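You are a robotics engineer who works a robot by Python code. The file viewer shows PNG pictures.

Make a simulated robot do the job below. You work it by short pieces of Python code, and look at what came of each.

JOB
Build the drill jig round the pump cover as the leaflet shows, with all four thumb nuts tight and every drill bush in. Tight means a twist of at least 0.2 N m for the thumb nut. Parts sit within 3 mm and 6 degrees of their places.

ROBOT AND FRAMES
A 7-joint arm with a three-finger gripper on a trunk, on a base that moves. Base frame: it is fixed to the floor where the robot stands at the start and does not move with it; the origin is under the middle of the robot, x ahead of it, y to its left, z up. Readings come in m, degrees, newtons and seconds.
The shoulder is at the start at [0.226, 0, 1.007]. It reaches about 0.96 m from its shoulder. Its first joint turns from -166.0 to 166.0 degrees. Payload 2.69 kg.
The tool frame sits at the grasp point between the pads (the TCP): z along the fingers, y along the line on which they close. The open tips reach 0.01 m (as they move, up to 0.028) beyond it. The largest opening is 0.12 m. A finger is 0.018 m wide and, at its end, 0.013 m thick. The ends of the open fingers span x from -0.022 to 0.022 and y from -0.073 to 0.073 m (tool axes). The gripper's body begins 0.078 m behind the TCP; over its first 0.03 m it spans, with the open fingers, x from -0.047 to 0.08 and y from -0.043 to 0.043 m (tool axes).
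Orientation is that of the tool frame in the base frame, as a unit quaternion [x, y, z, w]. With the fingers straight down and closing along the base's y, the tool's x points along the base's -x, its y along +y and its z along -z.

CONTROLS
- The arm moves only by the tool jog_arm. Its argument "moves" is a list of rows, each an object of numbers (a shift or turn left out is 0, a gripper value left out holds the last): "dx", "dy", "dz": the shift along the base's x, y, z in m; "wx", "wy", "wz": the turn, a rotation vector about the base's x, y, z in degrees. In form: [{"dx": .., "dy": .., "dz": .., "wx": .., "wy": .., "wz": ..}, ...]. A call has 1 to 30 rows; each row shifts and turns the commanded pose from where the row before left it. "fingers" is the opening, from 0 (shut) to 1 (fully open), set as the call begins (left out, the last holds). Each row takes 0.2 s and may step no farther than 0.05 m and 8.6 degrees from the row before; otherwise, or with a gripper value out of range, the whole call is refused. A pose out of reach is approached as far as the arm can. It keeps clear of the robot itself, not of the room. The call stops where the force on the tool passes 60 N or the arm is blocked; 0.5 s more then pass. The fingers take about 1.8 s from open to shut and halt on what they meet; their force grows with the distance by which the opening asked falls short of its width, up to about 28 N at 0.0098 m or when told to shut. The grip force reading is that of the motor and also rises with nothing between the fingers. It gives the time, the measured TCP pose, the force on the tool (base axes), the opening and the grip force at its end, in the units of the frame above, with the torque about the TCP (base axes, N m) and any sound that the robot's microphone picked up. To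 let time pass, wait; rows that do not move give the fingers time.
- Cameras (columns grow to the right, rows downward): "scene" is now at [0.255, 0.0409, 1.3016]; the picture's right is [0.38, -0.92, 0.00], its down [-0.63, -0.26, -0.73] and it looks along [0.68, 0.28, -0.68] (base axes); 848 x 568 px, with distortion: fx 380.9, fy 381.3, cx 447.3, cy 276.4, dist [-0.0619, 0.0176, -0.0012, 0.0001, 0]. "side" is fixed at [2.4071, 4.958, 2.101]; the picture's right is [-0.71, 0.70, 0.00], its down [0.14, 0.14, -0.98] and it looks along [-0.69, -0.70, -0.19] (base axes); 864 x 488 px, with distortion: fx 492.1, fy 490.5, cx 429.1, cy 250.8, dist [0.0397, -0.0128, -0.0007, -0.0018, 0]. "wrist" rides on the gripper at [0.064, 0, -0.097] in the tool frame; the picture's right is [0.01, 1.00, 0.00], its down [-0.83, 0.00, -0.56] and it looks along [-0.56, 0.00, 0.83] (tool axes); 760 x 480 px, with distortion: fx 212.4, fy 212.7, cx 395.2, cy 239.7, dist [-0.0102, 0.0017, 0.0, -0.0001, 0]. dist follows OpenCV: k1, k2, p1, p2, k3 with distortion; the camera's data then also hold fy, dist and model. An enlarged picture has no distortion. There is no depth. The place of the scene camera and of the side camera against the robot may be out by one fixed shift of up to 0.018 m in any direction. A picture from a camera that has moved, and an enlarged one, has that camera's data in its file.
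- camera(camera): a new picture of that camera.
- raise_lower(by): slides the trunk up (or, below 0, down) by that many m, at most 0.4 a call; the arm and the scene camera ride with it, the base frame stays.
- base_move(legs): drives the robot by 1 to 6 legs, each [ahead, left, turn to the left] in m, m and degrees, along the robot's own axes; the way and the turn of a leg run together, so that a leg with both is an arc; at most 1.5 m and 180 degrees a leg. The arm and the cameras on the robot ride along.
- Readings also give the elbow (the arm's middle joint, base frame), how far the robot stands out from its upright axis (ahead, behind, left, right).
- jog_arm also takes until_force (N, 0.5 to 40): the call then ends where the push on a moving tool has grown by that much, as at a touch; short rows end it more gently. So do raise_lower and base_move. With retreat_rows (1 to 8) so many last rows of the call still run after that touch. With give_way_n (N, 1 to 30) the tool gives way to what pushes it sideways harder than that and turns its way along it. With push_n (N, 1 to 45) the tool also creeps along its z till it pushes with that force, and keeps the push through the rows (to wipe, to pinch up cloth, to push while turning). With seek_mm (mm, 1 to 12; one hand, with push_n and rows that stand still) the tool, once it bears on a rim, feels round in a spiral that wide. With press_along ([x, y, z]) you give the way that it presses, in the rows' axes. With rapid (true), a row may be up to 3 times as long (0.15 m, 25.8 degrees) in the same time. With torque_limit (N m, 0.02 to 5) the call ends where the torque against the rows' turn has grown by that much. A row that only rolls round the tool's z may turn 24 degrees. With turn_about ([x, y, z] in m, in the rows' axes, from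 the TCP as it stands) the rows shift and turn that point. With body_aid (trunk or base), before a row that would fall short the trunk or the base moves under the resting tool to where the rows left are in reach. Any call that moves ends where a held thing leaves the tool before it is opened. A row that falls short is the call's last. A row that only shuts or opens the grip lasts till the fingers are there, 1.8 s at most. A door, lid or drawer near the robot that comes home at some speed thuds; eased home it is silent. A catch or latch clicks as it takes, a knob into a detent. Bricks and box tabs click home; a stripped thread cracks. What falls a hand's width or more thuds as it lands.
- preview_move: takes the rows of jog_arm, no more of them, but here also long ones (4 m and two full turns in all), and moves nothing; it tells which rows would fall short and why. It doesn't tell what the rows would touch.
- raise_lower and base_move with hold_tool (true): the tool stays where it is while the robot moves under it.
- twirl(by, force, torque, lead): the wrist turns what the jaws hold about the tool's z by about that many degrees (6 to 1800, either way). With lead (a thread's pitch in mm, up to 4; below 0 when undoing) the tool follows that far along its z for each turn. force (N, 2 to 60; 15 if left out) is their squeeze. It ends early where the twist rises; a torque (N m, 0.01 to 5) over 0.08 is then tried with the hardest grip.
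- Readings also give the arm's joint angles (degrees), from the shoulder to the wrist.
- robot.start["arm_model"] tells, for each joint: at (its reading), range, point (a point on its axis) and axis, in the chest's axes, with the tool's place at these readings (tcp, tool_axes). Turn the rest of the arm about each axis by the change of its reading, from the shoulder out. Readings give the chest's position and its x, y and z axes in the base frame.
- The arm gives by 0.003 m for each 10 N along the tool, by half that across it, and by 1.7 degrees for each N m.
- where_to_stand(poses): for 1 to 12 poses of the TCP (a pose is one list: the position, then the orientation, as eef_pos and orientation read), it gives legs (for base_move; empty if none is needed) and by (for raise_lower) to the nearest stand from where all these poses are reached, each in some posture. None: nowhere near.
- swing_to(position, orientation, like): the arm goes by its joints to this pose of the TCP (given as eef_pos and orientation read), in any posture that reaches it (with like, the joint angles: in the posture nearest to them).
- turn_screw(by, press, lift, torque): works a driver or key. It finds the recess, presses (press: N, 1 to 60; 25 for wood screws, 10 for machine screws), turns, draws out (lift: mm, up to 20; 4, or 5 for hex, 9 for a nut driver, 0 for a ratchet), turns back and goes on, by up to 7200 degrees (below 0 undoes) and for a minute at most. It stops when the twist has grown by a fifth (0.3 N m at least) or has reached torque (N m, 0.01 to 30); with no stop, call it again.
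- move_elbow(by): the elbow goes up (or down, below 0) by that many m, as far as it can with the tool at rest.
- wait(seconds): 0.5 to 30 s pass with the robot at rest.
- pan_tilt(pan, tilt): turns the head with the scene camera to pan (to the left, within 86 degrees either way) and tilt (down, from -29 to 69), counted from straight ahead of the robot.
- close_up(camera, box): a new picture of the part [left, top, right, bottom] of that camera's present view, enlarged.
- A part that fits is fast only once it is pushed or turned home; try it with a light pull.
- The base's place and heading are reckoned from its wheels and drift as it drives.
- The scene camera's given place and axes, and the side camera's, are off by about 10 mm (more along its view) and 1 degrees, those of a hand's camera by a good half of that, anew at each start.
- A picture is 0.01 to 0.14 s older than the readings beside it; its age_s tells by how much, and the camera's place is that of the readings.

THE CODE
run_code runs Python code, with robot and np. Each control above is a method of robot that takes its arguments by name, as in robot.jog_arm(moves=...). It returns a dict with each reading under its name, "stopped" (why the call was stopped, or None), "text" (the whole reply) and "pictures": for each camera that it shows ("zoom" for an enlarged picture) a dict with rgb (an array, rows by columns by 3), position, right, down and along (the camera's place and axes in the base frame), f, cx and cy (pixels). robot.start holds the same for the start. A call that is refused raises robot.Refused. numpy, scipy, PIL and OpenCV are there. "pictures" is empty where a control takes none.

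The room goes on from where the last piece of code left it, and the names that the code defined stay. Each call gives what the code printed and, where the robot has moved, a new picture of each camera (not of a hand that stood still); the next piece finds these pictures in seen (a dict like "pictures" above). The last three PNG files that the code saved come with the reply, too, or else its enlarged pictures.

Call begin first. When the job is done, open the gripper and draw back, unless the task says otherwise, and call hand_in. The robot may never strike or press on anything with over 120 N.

Request:
begin()

```text
The code runs in /workdir/runs/start0.
t: 0.0
eef_pos: [0.3521, 0.2897, 1.1207]
orientation: [0.0, 1.0, 0.001, 0.0]
force: [-0.1, -0.3, -0.7]
moment: [-0.01, 0.0, -0.01]
finger_gap: 0.1201
grip_force: 0.1
joint angles: [-1.1, 115.8, -48.2, 110.1, -47.5, 114.5, -49.2]
elbow: [0.5402, 0.0291, 1.1858]
trunk travel left (down, up): [-0.584, 0.029]
robot x, y, heading: [0.0028, 0.0023, 0.1]
stands out: [0.616, 0.306, 0.371, 0.306]
chest position: [0.1267, 0.0001, 1.0075]
chest axes: [[1.0, 0.0, 0.0], [0.0, 1.0, 0.0], [0.0, 0.0, 1.0]]
head pan, tilt: [22.5, 43.0]
at 0 s; pictures: scene, wrist, side
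```

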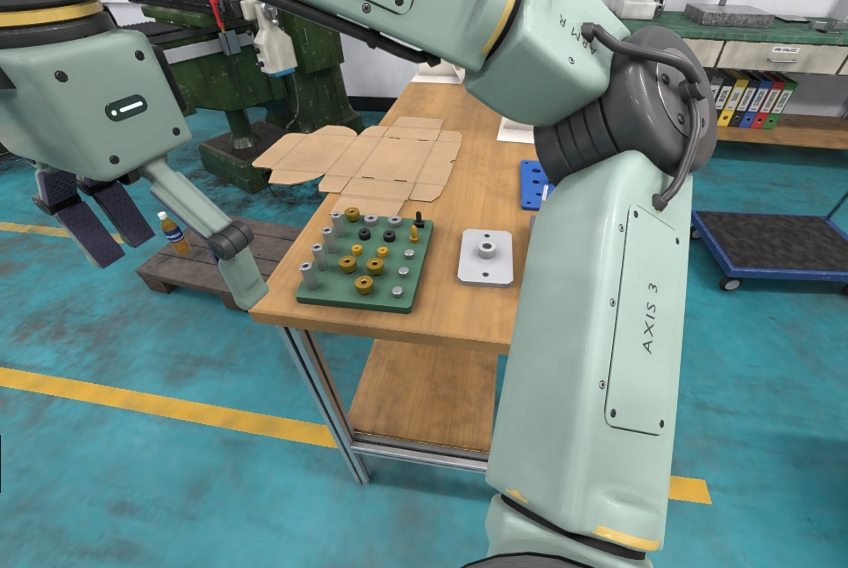

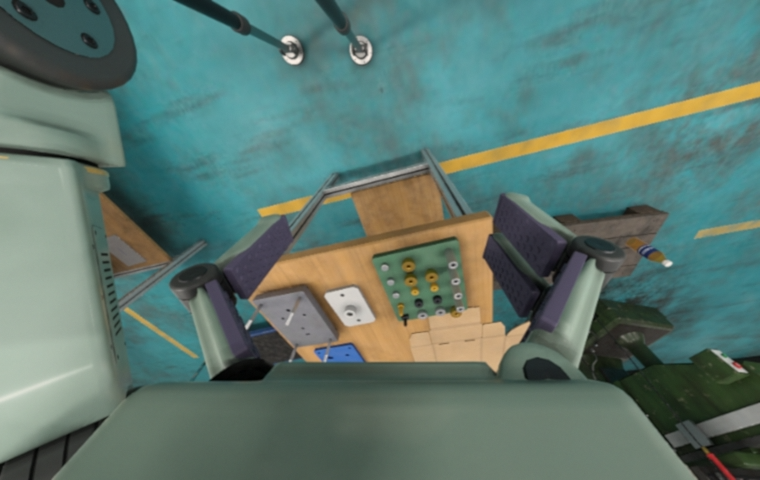

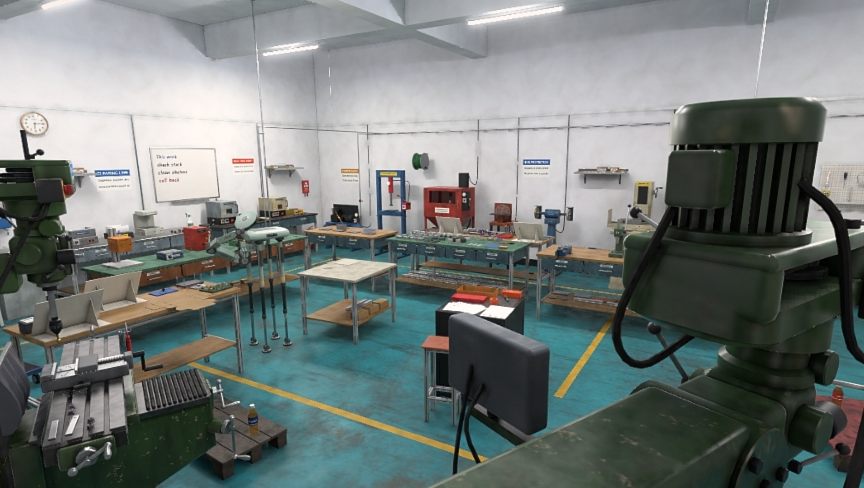

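```python
print(robot.start.keys())
print(robot.start['arm_model'])
print(robot.start['text'])
for k,v in robot.start['pictures'].items():
    print(k,{a:b for a,b in v.items() if a!='rgb'})
r=robot.close_up(camera='scene',box=[280,180,560,340])
r=robot.close_up(camera='side',box=[0,200,320,380])
r=robot.close_up(camera='wrist',box=[240,200,500,380])
```

```text
dict_keys(['stopped', 'text', 't', 'eef_pos', 'orientation', 'force', 'moment', 'finger_gap', 'grip_force', 'joint angles', 'elbow', 'trunk travel left (down, up)', 'robot x, y, heading', 'stands out', 'chest position', 'chest axes', 'head pan, tilt', 'pictures', 'arm_model'])
{'at': [-1.09, 115.77, -48.16, 110.09, -47.5, 114.49, -49.19], 'range': [[-164.0, 164.0], [-66.0, 124.0], [-147.0, 147.0], [2.0, 147.0], [-164.0, 164.0], [-115.0, 115.0], [-172.0, 172.0]], 'point': [[0.1, 0.0, 0.1], [0.1, 0.0, 0.0], [0.1972, 0.0019, 0.047], [0.4134, 0.0323, 0.1777], [0.371, 0.1211, 0.2472], [0.2254, 0.2896, 0.3488], [0.2254, 0.2896, 0.2788]], 'axis': [[0.0, 0.0, -1.0], [0.0191, -0.9998, 0.0], [0.9004, 0.0172, 0.4348], [-0.3111, -0.6732, 0.6709], [-0.5949, 0.6884, 0.4149], [-0.7566, -0.6539, 0.0001], [-0.0003, 0.0002, -1.0]], 'slides': [False, False, False, False, False, False, False], 'tcp': [0.2253, 0.2897, 0.1134], 'tool_axes': [[-1.0, -0.0004, 0.0003], [-0.0004, 1.0, 0.0002], [-0.0003, 0.0002, -1.0]]}
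t: 0.0
eef_pos: [0.3521, 0.2897, 1.1207]
orientation: [0.0, 1.0, 0.001, 0.0]
force: [-0.1, -0.3, -0.7]
moment: [-0.01, 0.0, -0.01]
finger_gap: 0.1201
grip_force: 0.1
joint angles: [-1.1, 115.8, -48.2, 110.1, -47.5, 114.5, -49.2]
elbow: [0.5402, 0.0291, 1.1858]
trunk travel left (down, up): [-0.584, 0.029]
robot x, y, heading: [0.0028, 0.0023, 0.1]
stands out: [0.616, 0.306, 0.371, 0.306]
chest position: [0.1267, 0.0001, 1.0075]
chest axes: [[1.0, 0.0, 0.0], [0.0, 1.0, 0.0], [0.0, 0.0, 1.0]]
head pan, tilt: [22.5, 43.0]
scene {'position': array([0.255 , 0.0409, 1.3016]), 'right': array([ 0.3823, -0.924 ,  0.    ]), 'down': array([-0.6296, -0.2605, -0.7319]), 'along': array([ 0.6763,  0.2798, -0.6814]), 'f': 380.9, 'cx': 447.3, 'cy': 276.4, 'fy': 381.3, 'dist': array([-0.0619,  0.0176, -0.0012,  0.0001,  0.    ]), 'model': 'radial', 'age_s': 0.113}
wrist {'position': array([0.2874, 0.2891, 1.2192]), 'right': array([-0.0047,  1.    , -0.001 ]), 'down': array([0.8317, 0.0044, 0.5553]), 'along': array([ 0.5553,  0.0017, -0.8317]), 'f': 212.4, 'cx': 395.2, 'cy': 239.7, 'fy': 212.7, 'dist': array([-0.0102,  0.0017,  0.    , -0.0001,  0.    ]), 'model': 'radial', 'age_s': 0.114}
side {'position': array([2.4071, 4.958 , 2.101 ]), 'right': array([-0.7136,  0.7006,  0.    ]), 'down': array([ 0.1358,  0.1383, -0.981 ]), 'along': array([-0.6873, -0.7   , -0.1939]), 'f': 492.1, 'cx': 429.1, 'cy': 250.8, 'fy': 490.5, 'dist': array([ 0.0397, -0.0128, -0.0007, -0.0018,  0.    ]), 'model': 'radial', 'age_s': 0.097}
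at 0 s; pictures: 002_zoom.png, 003_zoom.png, 004_zoom.png
```

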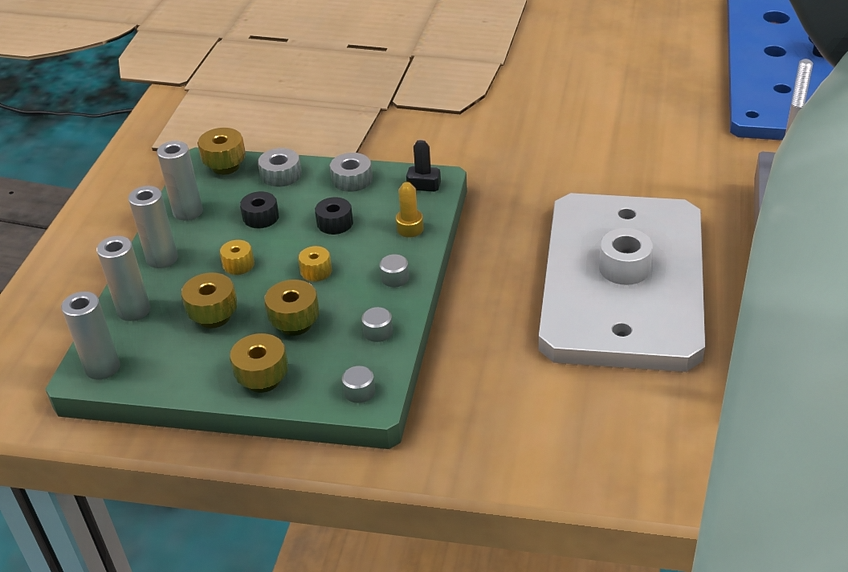

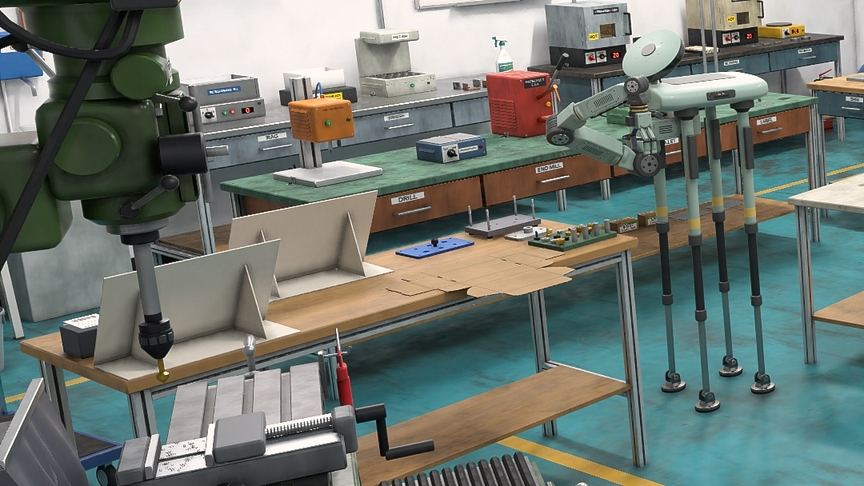

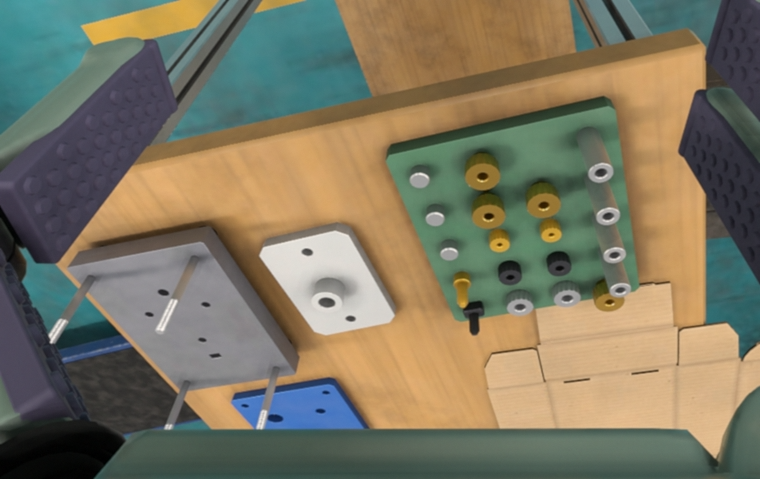

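```python
import cv2, time
from PIL import Image
from scipy.spatial.transform import Rotation as Rot
np.set_printoptions(precision=4,suppress=True,linewidth=150)
def Kof(p):
    return np.array([[p['f'],0,p['cx']],[0,p.get('fy',p['f']),p['cy']],[0,0,1.]])
def Dof(p):
    d=p.get('dist',None)
    return np.zeros(5) if d is None else np.array(d,float)
def Rof(p):
    return np.stack([p['right'],p['down'],p['along']],1)
def ray(p,u,v):
    n=cv2.undistortPoints(np.array([[[u,v]]],float),Kof(p),Dof(p))[0,0]
    d=Rof(p)@np.array([n[0],n[1],1.]); return np.array(p['position']),d/np.linalg.norm(d)
def onz(p,u,v,z):
    o,d=ray(p,u,v); return o+d*(z-o[2])/d[2]
def proj(p,X):
    X=np.atleast_2d(X); c=(X-p['position'])@Rof(p)
    uv,_=cv2.projectPoints(c,np.zeros(3),np.zeros(3),Kof(p),Dof(p)); return uv[:,0]
def tri(rays):
    A=np.zeros((3,3));b=np.zeros(3)
    for o,d in rays:
        M=np.eye(3)-np.outer(d,d);A+=M;b+=M@o
    X=np.linalg.solve(A,b)
    return X,[float(np.linalg.norm(np.cross(X-o,d))) for o,d in rays]
S=robot.start['pictures']
for a,b in [((297,299),(457,238)),((411,309),(373,258)),((487,247),(352,312)),((248,313),(491,216))]:
    print(tri([ray(S['scene'],*a),ray(S['wrist'],*b)]))
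print(r['pictures']['zoom'].keys())
print(robot.preview_move(moves=[{'dy':0.2}])['text'])
```

```text
(array([0.5318, 0.4143, 0.8673]), [0.011853405939354623, 0.011853405939354734])
(array([0.5872, 0.2417, 0.8621]), [0.010911852401569031, 0.010911852401568877])
(array([0.7653, 0.1777, 0.8688]), [0.012260183265059921, 0.012260183265059937])
(array([0.4823, 0.4712, 0.8633]), [0.010467455424967876, 0.01046745542496782])
dict_keys(['position', 'right', 'down', 'along', 'f', 'cx', 'cy', 'age_s', 'rgb'])
every row is in reach
at 0 s; pictures: scene, wrist, side
```

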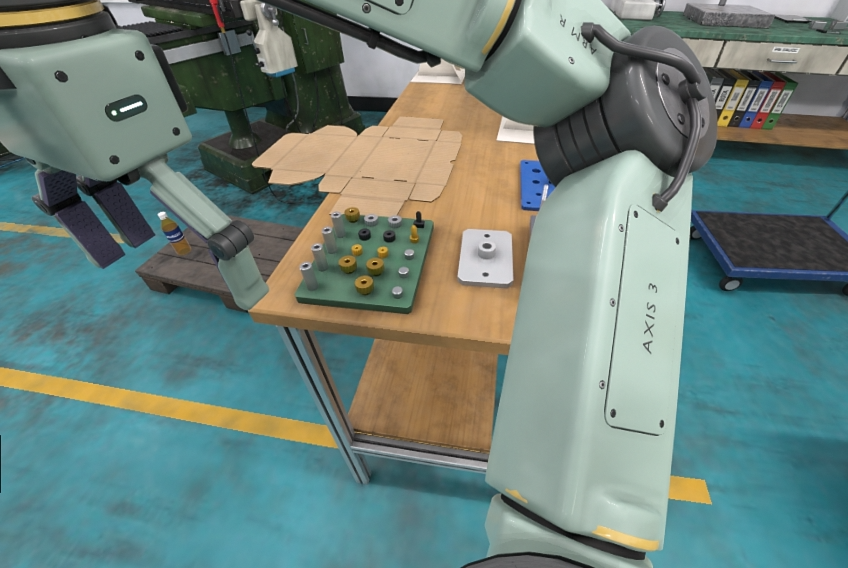

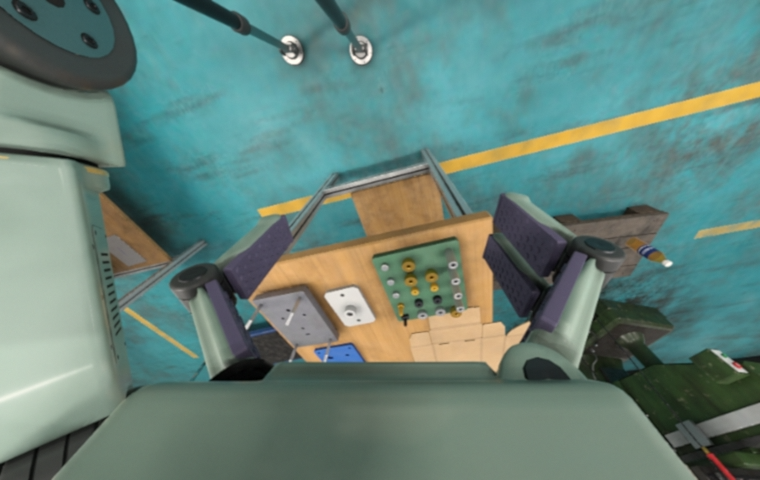

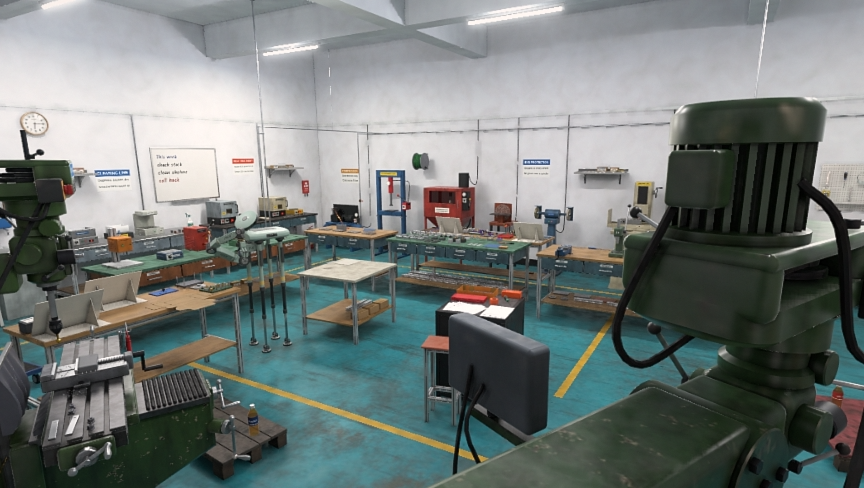

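```python
AM=robot.start['arm_model']
def fk(q,chest=None,caxes=None):
    T=np.eye(4); pts=[]
    for i in range(7):
        a=np.array(AM['axis'][i]);p=np.array(AM['point'][i])
        pts.append((T@np.r_[p,1])[:3])
        R=Rot.from_rotvec(a/np.linalg.norm(a)*np.radians(q[i]-AM['at'][i])).as_matrix()
        M=np.eye(4);M[:3,:3]=R;M[:3,3]=p-R@p
        T=T@M
    E=np.eye(4);E[:3,:3]=np.array(AM['tool_axes']).T;E[:3,3]=AM['tcp']
    T=T@E
    C=np.eye(4)
    C[:3,3]=robot.start['chest position'] if chest is None else chest
    if caxes is not None: C[:3,:3]=np.array(caxes).T
    return C@T,[(C@np.r_[p,1])[:3] for p in pts]
q=list(robot.start['joint angles']);q[0]-=55
T,pts=fk(q);print(T,pts)
r=robot.swing_to(position=T[:3,3].tolist(),orientation=Rot.from_matrix(T[:3,:3]).as_quat().tolist(),like=q)
print(r['text'])
r=robot.pan_tilt(pan=12,tilt=28);print(r['text'])
```

```text
[[-0.5731 -0.8195  0.0008  0.0613]
 [-0.8195  0.5731  0.      0.2689]
 [-0.0005 -0.0006 -1.      1.1208]
 [ 0.      0.      0.      1.    ]] [array([0.2267, 0.0001, 1.1075]), array([0.2267, 0.0001, 1.0075]), array([0.2809, 0.0808, 1.0546]), array([0.3799, 0.2753, 1.1853]), array([0.2828, 0.2915, 1.2548]), array([0.0611, 0.2689, 1.3562]), array([0.0612, 0.2689, 1.2862])]
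Traceback (most recent call last):
  File "code3", line 19, in <module>
    r=robot.swing_to(position=T[:3,3].tolist(),orientation=Rot.from_matrix(T[:3,:3]).as_quat().tolist(),like=q)
Refused: it found no way there; nothing moved
at 0 s; pictures: scene, wrist, side
```

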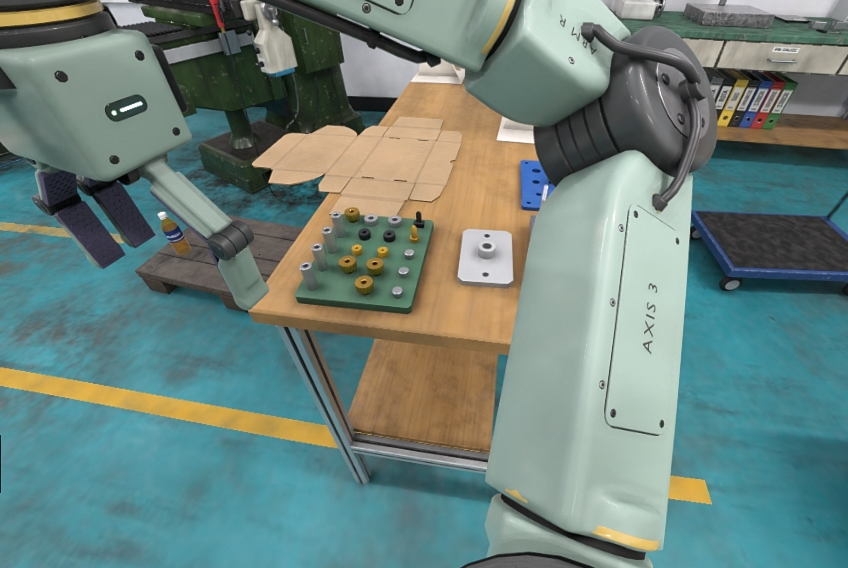

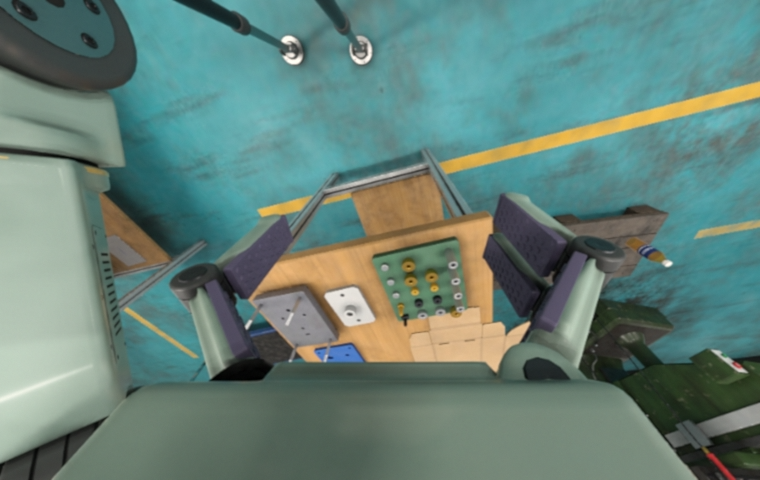

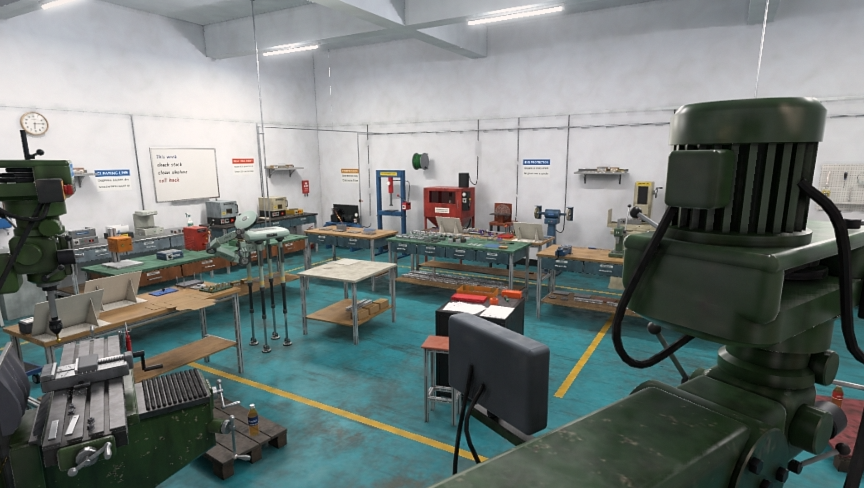

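```python
last=dict(robot.start)
def st(r,short=True):
    global last
    if 'eef_pos' in r: last=r
    print('t',r.get('t'),'pos',r.get('eef_pos'),'q',r.get('orientation'),'F',r.get('force'),'M',r.get('moment'),'gap',r.get('finger_gap'),'gf',r.get('grip_force'),'stop',r.get('stopped'))
    return r
print(robot.preview_move(moves=[{'dx':-0.1,'dy':0.3}])['text'])
r=robot.jog_arm(moves=[{'dx':-0.0125,'dy':0.0375}]*8);print(r['text'])
r=robot.pan_tilt(pan=12,tilt=28);print(r['text'])
```

```text
every row is in reach
t: 2.1
eef_pos: [0.2513, 0.5896, 1.1211]
orientation: [0.0, 1.0, -0.002, -0.001]
force: [0.5, -0.8, -0.8]
moment: [0.04, -0.01, 0.05]
finger_gap: 0.1201
grip_force: 0.0
joint angles: [-60.0, 121.3, -85.0, 47.3, -68.5, 114.3, -66.7]
elbow: [0.3501, 0.2833, 1.1974]
joints allow a turn about the tool's z of: [240.0, -100.0]
trunk travel left (down, up): [-0.584, 0.029]
robot x, y, heading: [0.0028, 0.0023, 0.1]
stands out: [0.417, 0.306, 0.673, 0.306]
chest position: [0.1268, -0.0001, 1.0074]
chest axes: [[1.0, -0.0001, -0.0001], [0.0001, 1.0, 0.0002], [0.0001, -0.0002, 1.0]]
head pan, tilt: [22.5, 43.0]
t: 3.3
eef_pos: [0.2517, 0.5897, 1.1212]
orientation: [0.0, 1.0, 0.0, 0.0]
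force: [-0.1, 0.0, 0.6]
moment: [-0.03, 0.0, -0.03]
finger_gap: 0.1201
grip_force: 0.0
joint angles: [-59.6, 121.4, -84.8, 47.9, -68.5, 114.0, -66.5]
elbow: [0.3527, 0.2819, 1.1974]
trunk travel left (down, up): [-0.584, 0.029]
robot x, y, heading: [0.0028, 0.0023, 0.1]
stands out: [0.419, 0.306, 0.673, 0.306]
chest position: [0.1267, 0.0001, 1.0075]
chest axes: [[1.0, 0.0, 0.0], [0.0, 1.0, 0.0], [0.0, 0.0, 1.0]]
head pan, tilt: [12.0, 28.0]
at 3 s; pictures: scene, wrist, side
```

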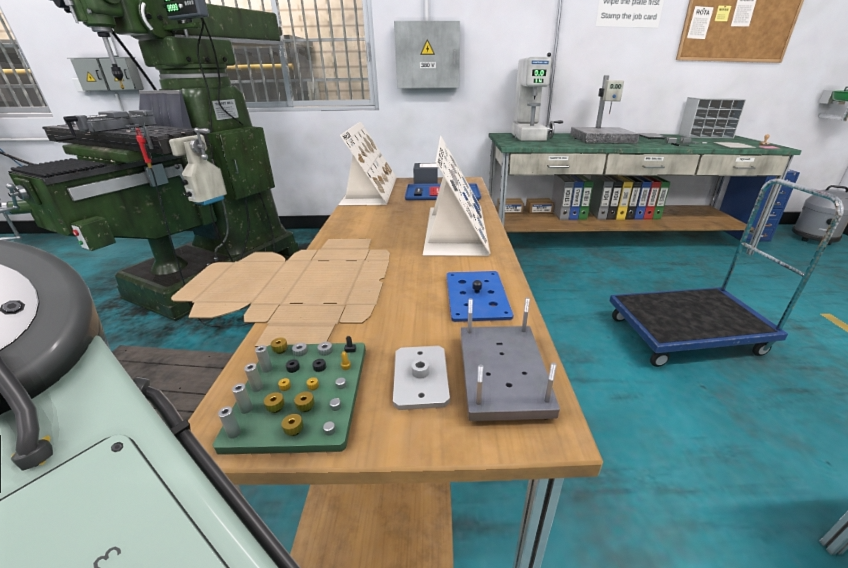

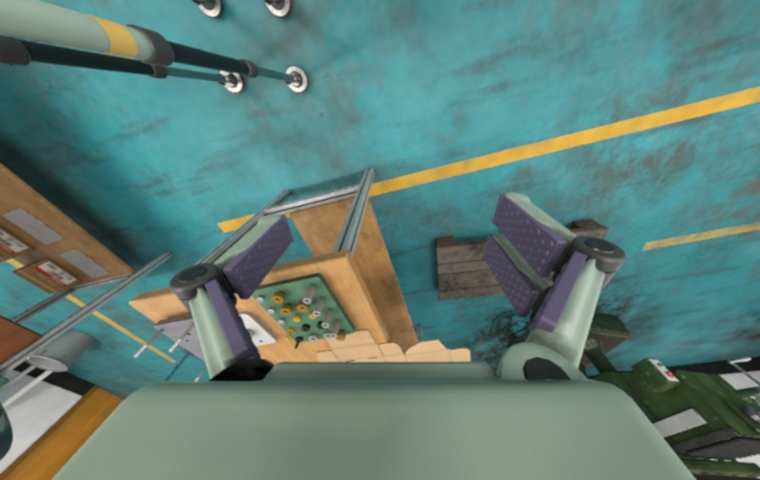

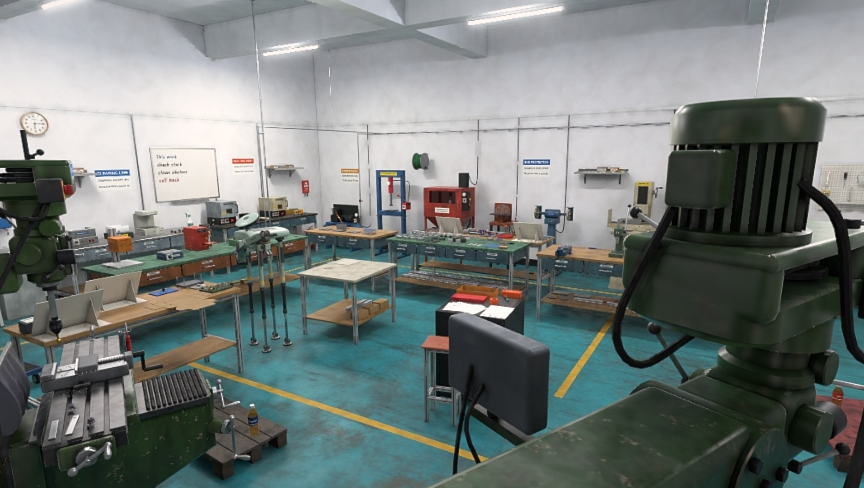

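```python
S1=seen['scene']
r=robot.close_up(camera='scene',box=[320,110,540,270])
r=robot.close_up(camera='scene',box=[380,260,600,440])
for uv in [(602,465),(220,475),(483,178),(490,253),(423,253),(478,215),(341,205),(387,205)]:
    print(uv,onz(S1,*uv,0.86))
for uv in [(660,362),(763,352),(612,318),(830,545)]:
    print(uv,onz(S1,*uv,0.0))
r=robot.pan_tilt(pan=-55,tilt=35)
```

```text
(602, 465) [ 0.642  -0.1157  0.86  ]
(220, 475) [0.5163 0.3911 0.86  ]
(483, 178) [2.2346 0.2522 0.86  ]
(490, 253) [1.3124 0.1148 0.86  ]
(423, 253) [1.2709 0.3102 0.86  ]
(478, 215) [1.6488 0.1974 0.86  ]
(341, 205) [1.6601 0.7649 0.86  ]
(387, 205) [1.6968 0.5783 0.86  ]
(660, 362) [ 2.0086 -0.7621  0.    ]
(763, 352) [ 2.2064 -1.3627  0.    ]
(612, 318) [ 2.3942 -0.5757  0.    ]
(830, 545) [ 1.1459 -1.0715  0.    ]
at 5 s; pictures: scene, wrist, side, 013_zoom.png, 014_zoom.png
```

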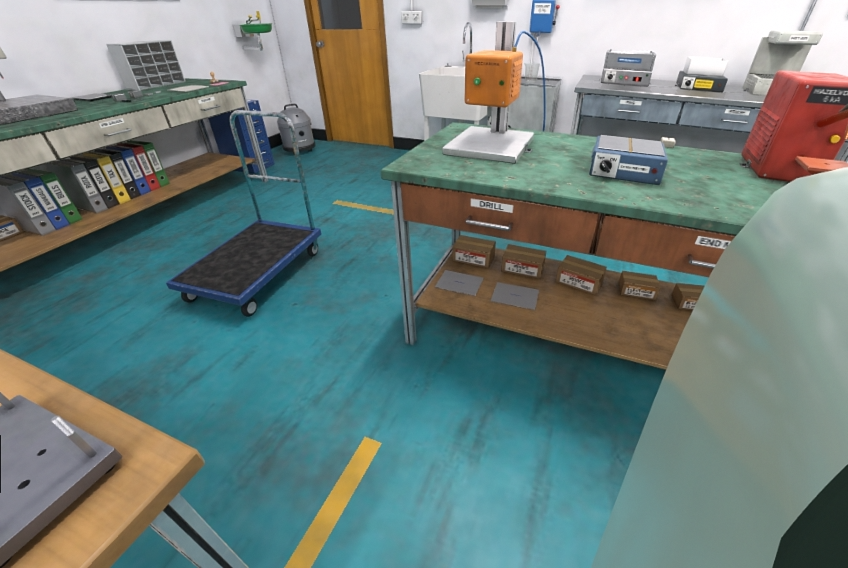

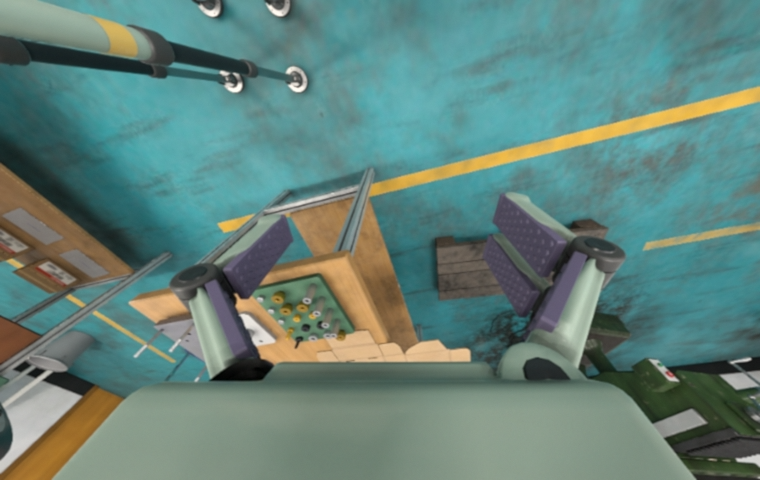

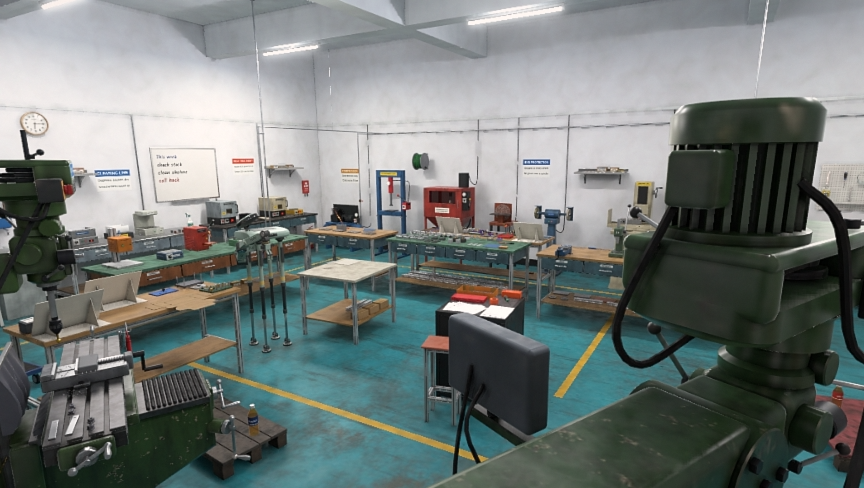

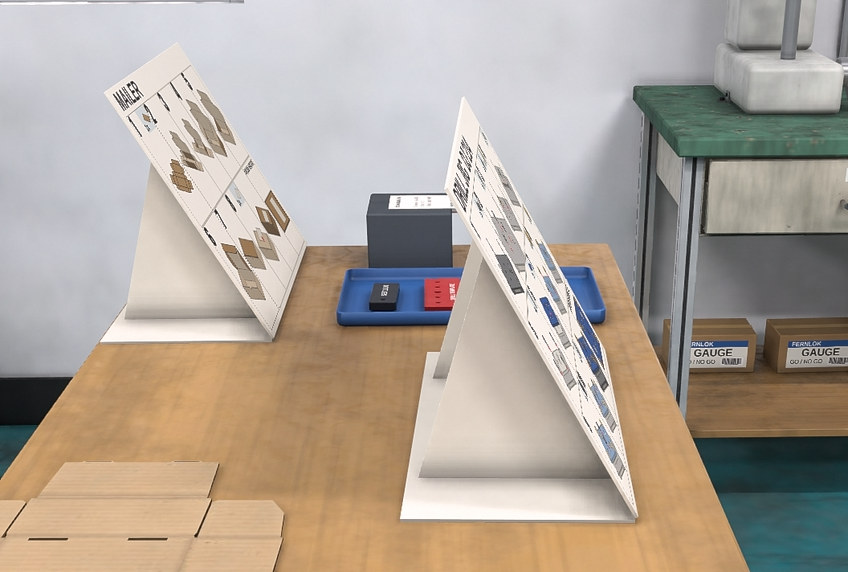

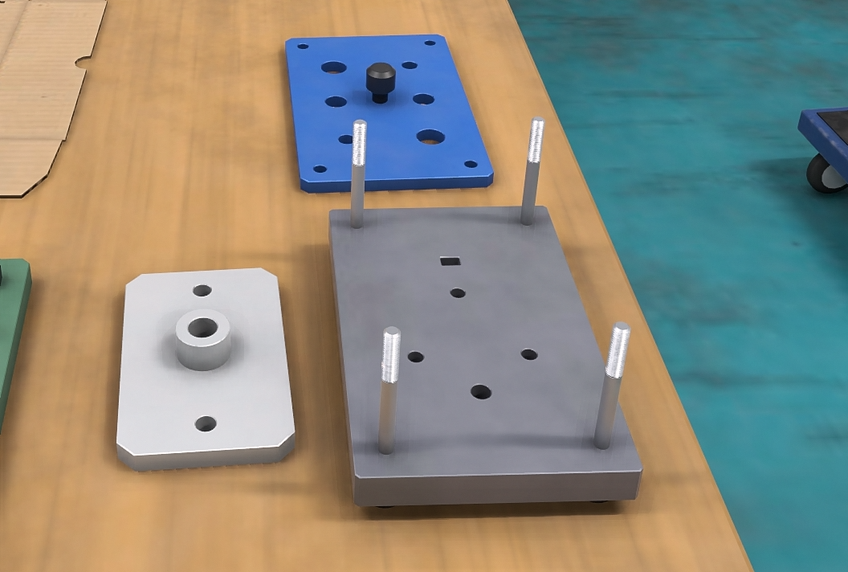

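```python
S2=seen['scene']
for uv in [(410,345),(250,315),(188,300),(313,255)]:
    print(uv,onz(S2,*uv,0.0))
for z in (0.85,0.9):
  for uv in [(383,170),(740,225),(203,460),(452,124)]:
    print(uv,onz(S2,*uv,z))
r=robot.pan_tilt(pan=-86,tilt=45)
```

```text
(410, 345) [ 1.1195 -1.066   0.    ]
(250, 315) [ 1.9611 -0.7404  0.    ]
(188, 300) [ 2.3755 -0.604   0.    ]
(313, 255) [ 2.1729 -1.3346  0.    ]
(383, 170) [ 1.1781 -1.0589  0.85  ]
(740, 225) [ 0.0834 -1.3081  0.85  ]
(203, 460) [ 0.6267 -0.1215  0.85  ]
(452, 124) [ 1.3636 -1.7712  0.85  ]
(383, 170) [ 1.0758 -0.9557  0.9   ]
(740, 225) [ 0.0982 -1.1782  0.9   ]
(203, 460) [ 0.5833 -0.1186  0.9   ]
(452, 124) [ 1.2415 -1.5918  0.9   ]
at 6 s; pictures: scene, wrist, side
```

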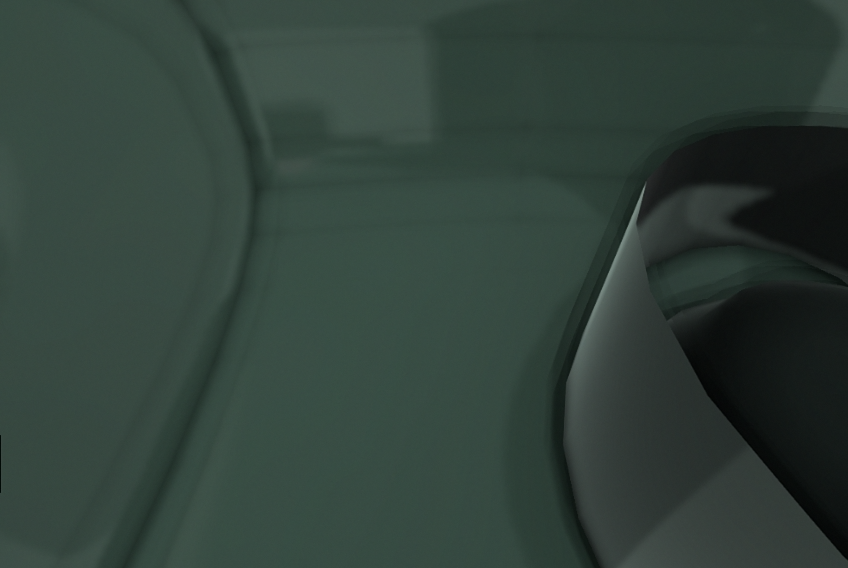

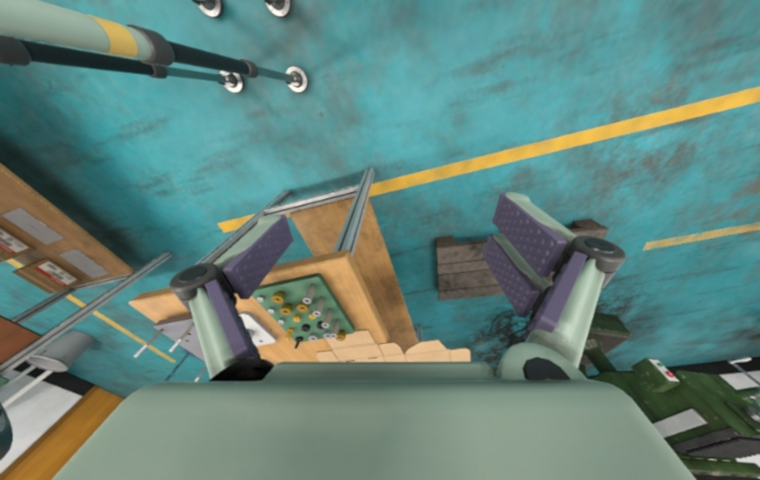

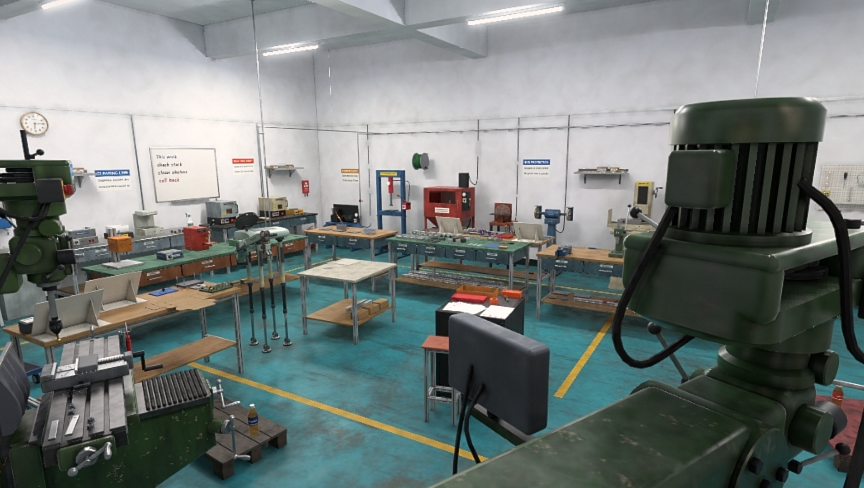

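```python
for uv in [(305,333),(357,343),(394,321),(241,372)]:
    print(uv,onz(seen['side'],*uv,0.0))
r=robot.pan_tilt(pan=0,tilt=35)
r=robot.base_move(legs=[[0,0,13],[0,-0.72,0]]);print(r['text'])
```

```text
(305, 333) [-0.4449 -0.051   0.    ]
(357, 343) [-0.6931  0.6414  0.    ]
(394, 321) [-1.4726  0.3676  0.    ]
(241, 372) [0.5506 0.4532 0.    ]
t: 15.3
eef_pos: [0.271, -0.0688, 1.1194]
orientation: [-0.112, 0.994, -0.001, 0.0]
force: [-0.2, -0.2, -1.0]
moment: [-0.01, -0.01, -0.01]
finger_gap: 0.1201
grip_force: 0.1
joint angles: [-59.6, 121.4, -84.8, 47.9, -68.5, 113.9, -66.5]
elbow: [0.4401, -0.3464, 1.1915]
trunk travel left (down, up): [-0.584, 0.029]
robot x, y, heading: [0.1552, -0.702, 12.8]
stands out: [0.419, 0.306, 0.673, 0.306]
chest position: [0.2808, -0.6715, 1.0068]
chest axes: [[0.9747, 0.2234, 0.0], [-0.2234, 0.9747, -0.0002], [0.0, 0.0002, 1.0]]
head pan, tilt: [0.0, 35.0]
at 15 s; pictures: scene, wrist, side
```

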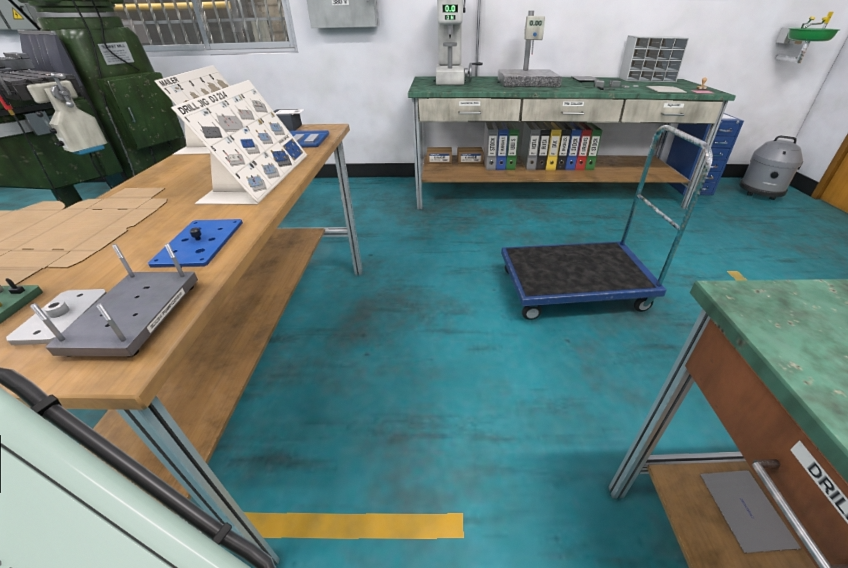

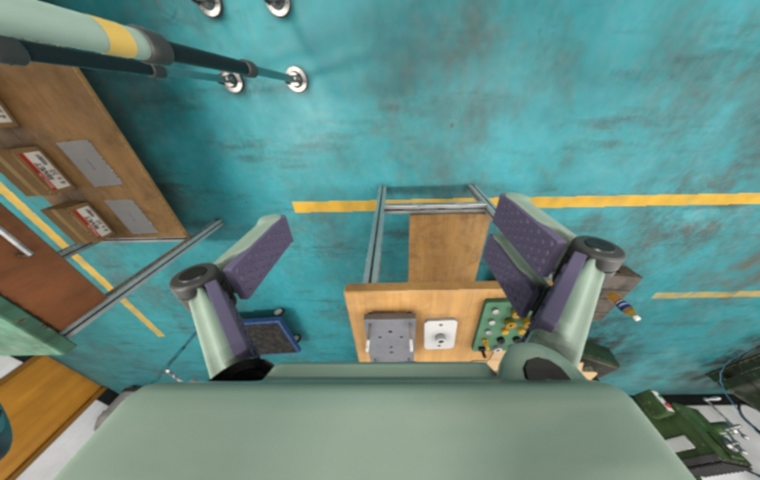

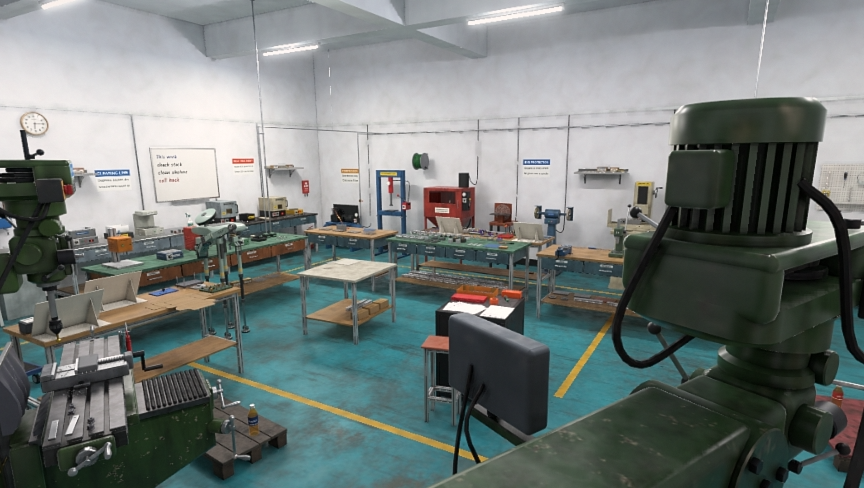

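```python
r=robot.base_move(legs=[[0.5,0,0],[0,0,45],[0.38,-0.42,0]]);print(r['text'])
r=robot.pan_tilt(pan=15,tilt=35)
```

```text
t: 23.9
eef_pos: [0.8423, 0.0358, 1.1196]
orientation: [-0.476, 0.879, 0.0, 0.001]
force: [0.1, 0.2, -0.4]
moment: [0.01, -0.02, 0.03]
finger_gap: 0.1201
grip_force: 0.0
joint angles: [-59.6, 121.4, -84.8, 47.9, -68.5, 113.9, -66.5]
elbow: [1.156, -0.0503, 1.1953]
trunk travel left (down, up): [-0.584, 0.029]
robot x, y, heading: [1.2037, -0.499, 56.9]
stands out: [0.419, 0.306, 0.673, 0.306]
chest position: [1.2701, -0.3927, 1.0079]
chest axes: [[0.5447, 0.8386, 0.0001], [-0.8386, 0.5447, -0.0004], [-0.0004, 0.0001, 1.0]]
head pan, tilt: [0.0, 35.0]
at 25 s; pictures: scene, wrist, side
```

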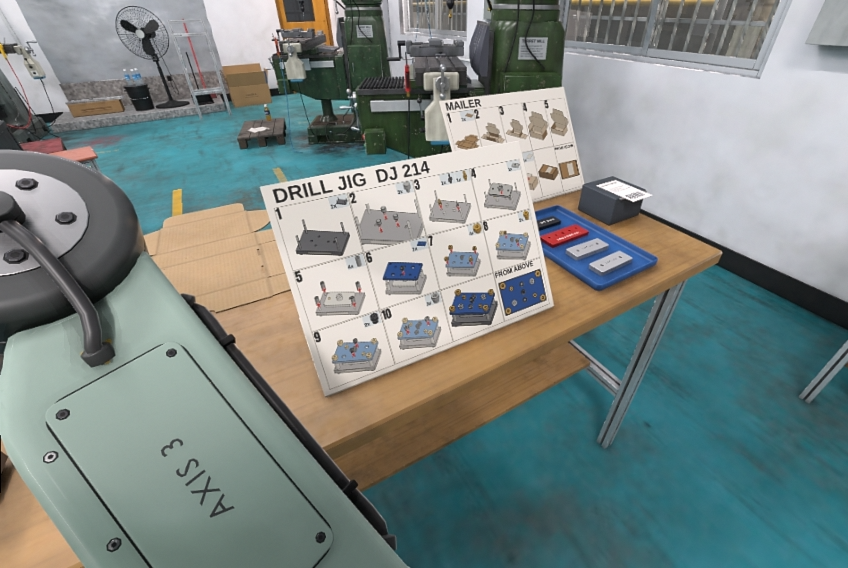

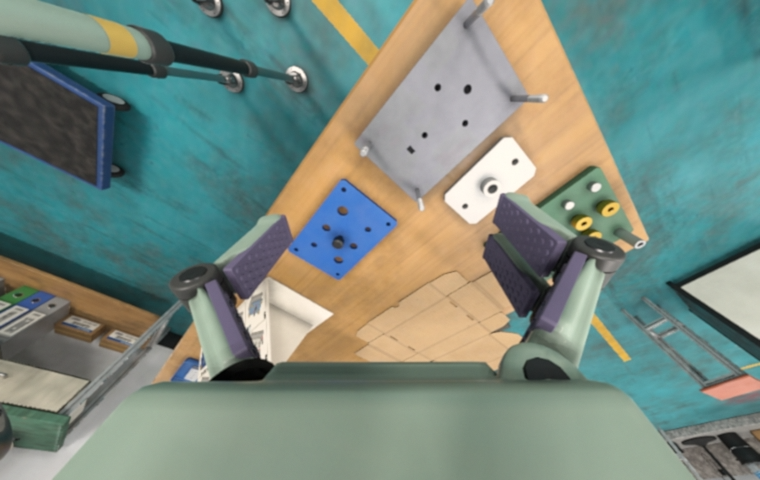

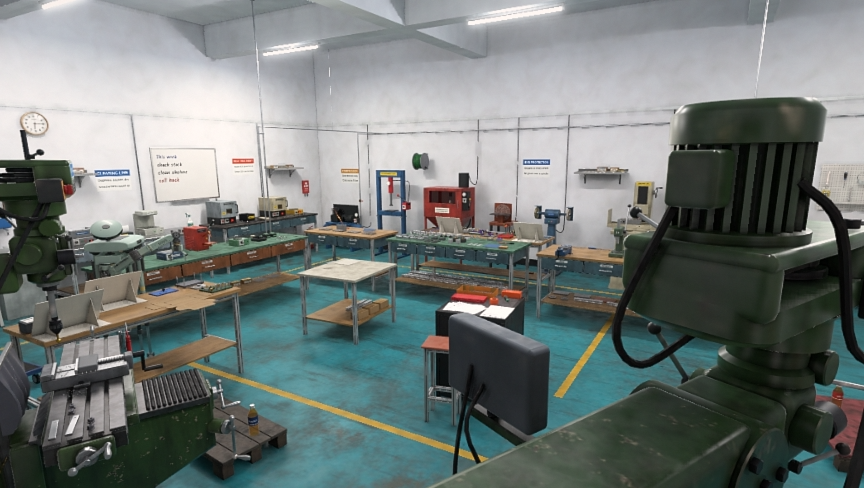

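```python
r=robot.close_up(camera='scene',box=[220,135,610,400])
r=robot.close_up(camera='scene',box=[270,170,430,275])
r=robot.close_up(camera='scene',box=[400,150,540,245])
```

```text
at 25 s; pictures: 025_zoom.png, 026_zoom.png, 027_zoom.png
```

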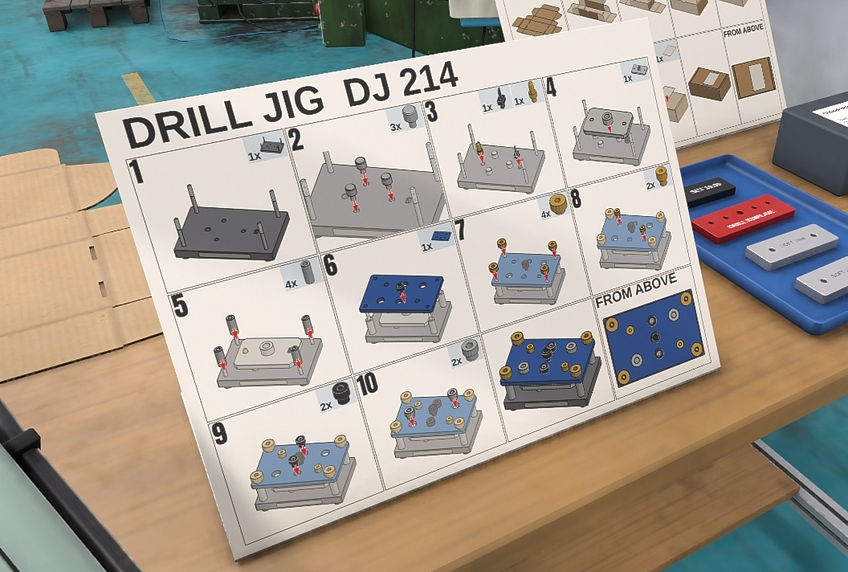

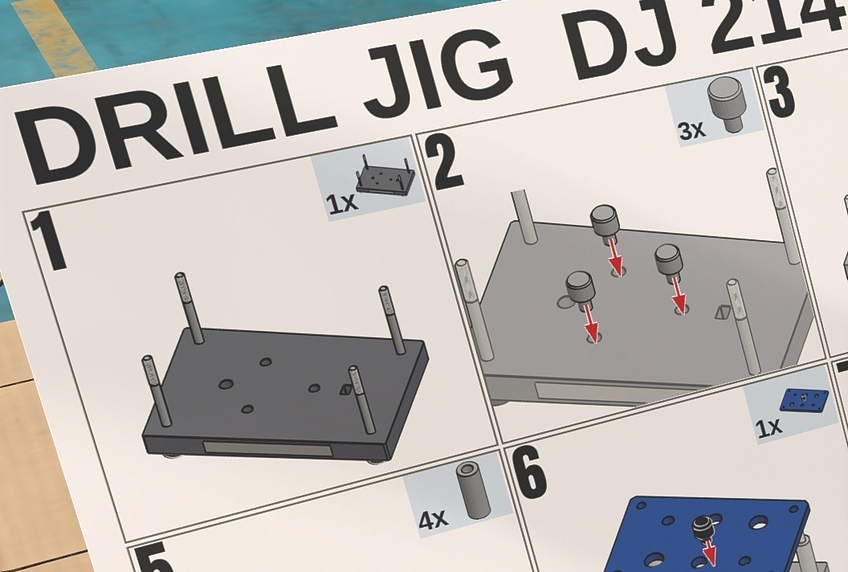

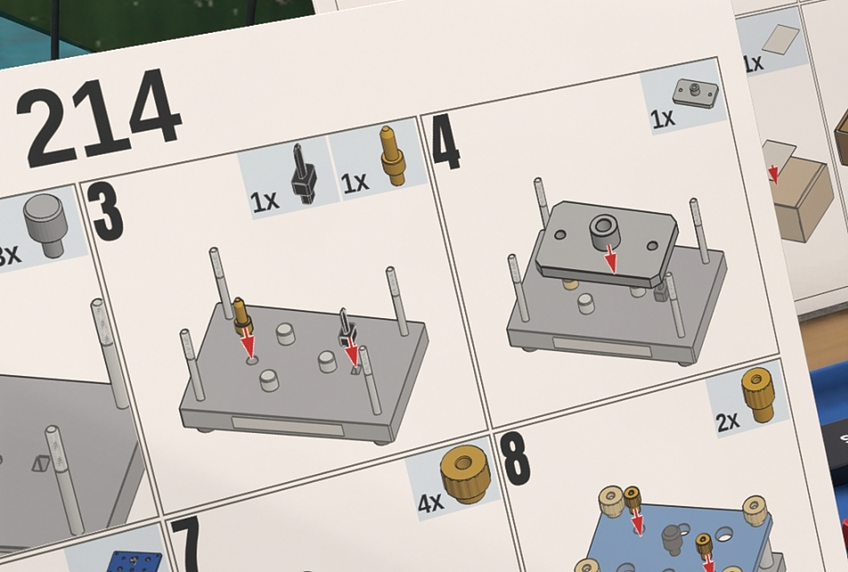

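```python
r=robot.close_up(camera='scene',box=[290,235,440,335])
r=robot.close_up(camera='scene',box=[420,200,560,295])
r=robot.close_up(camera='scene',box=[305,290,455,395])
```

```text
at 25 s; pictures: 028_zoom.png, 029_zoom.png, 030_zoom.png
```

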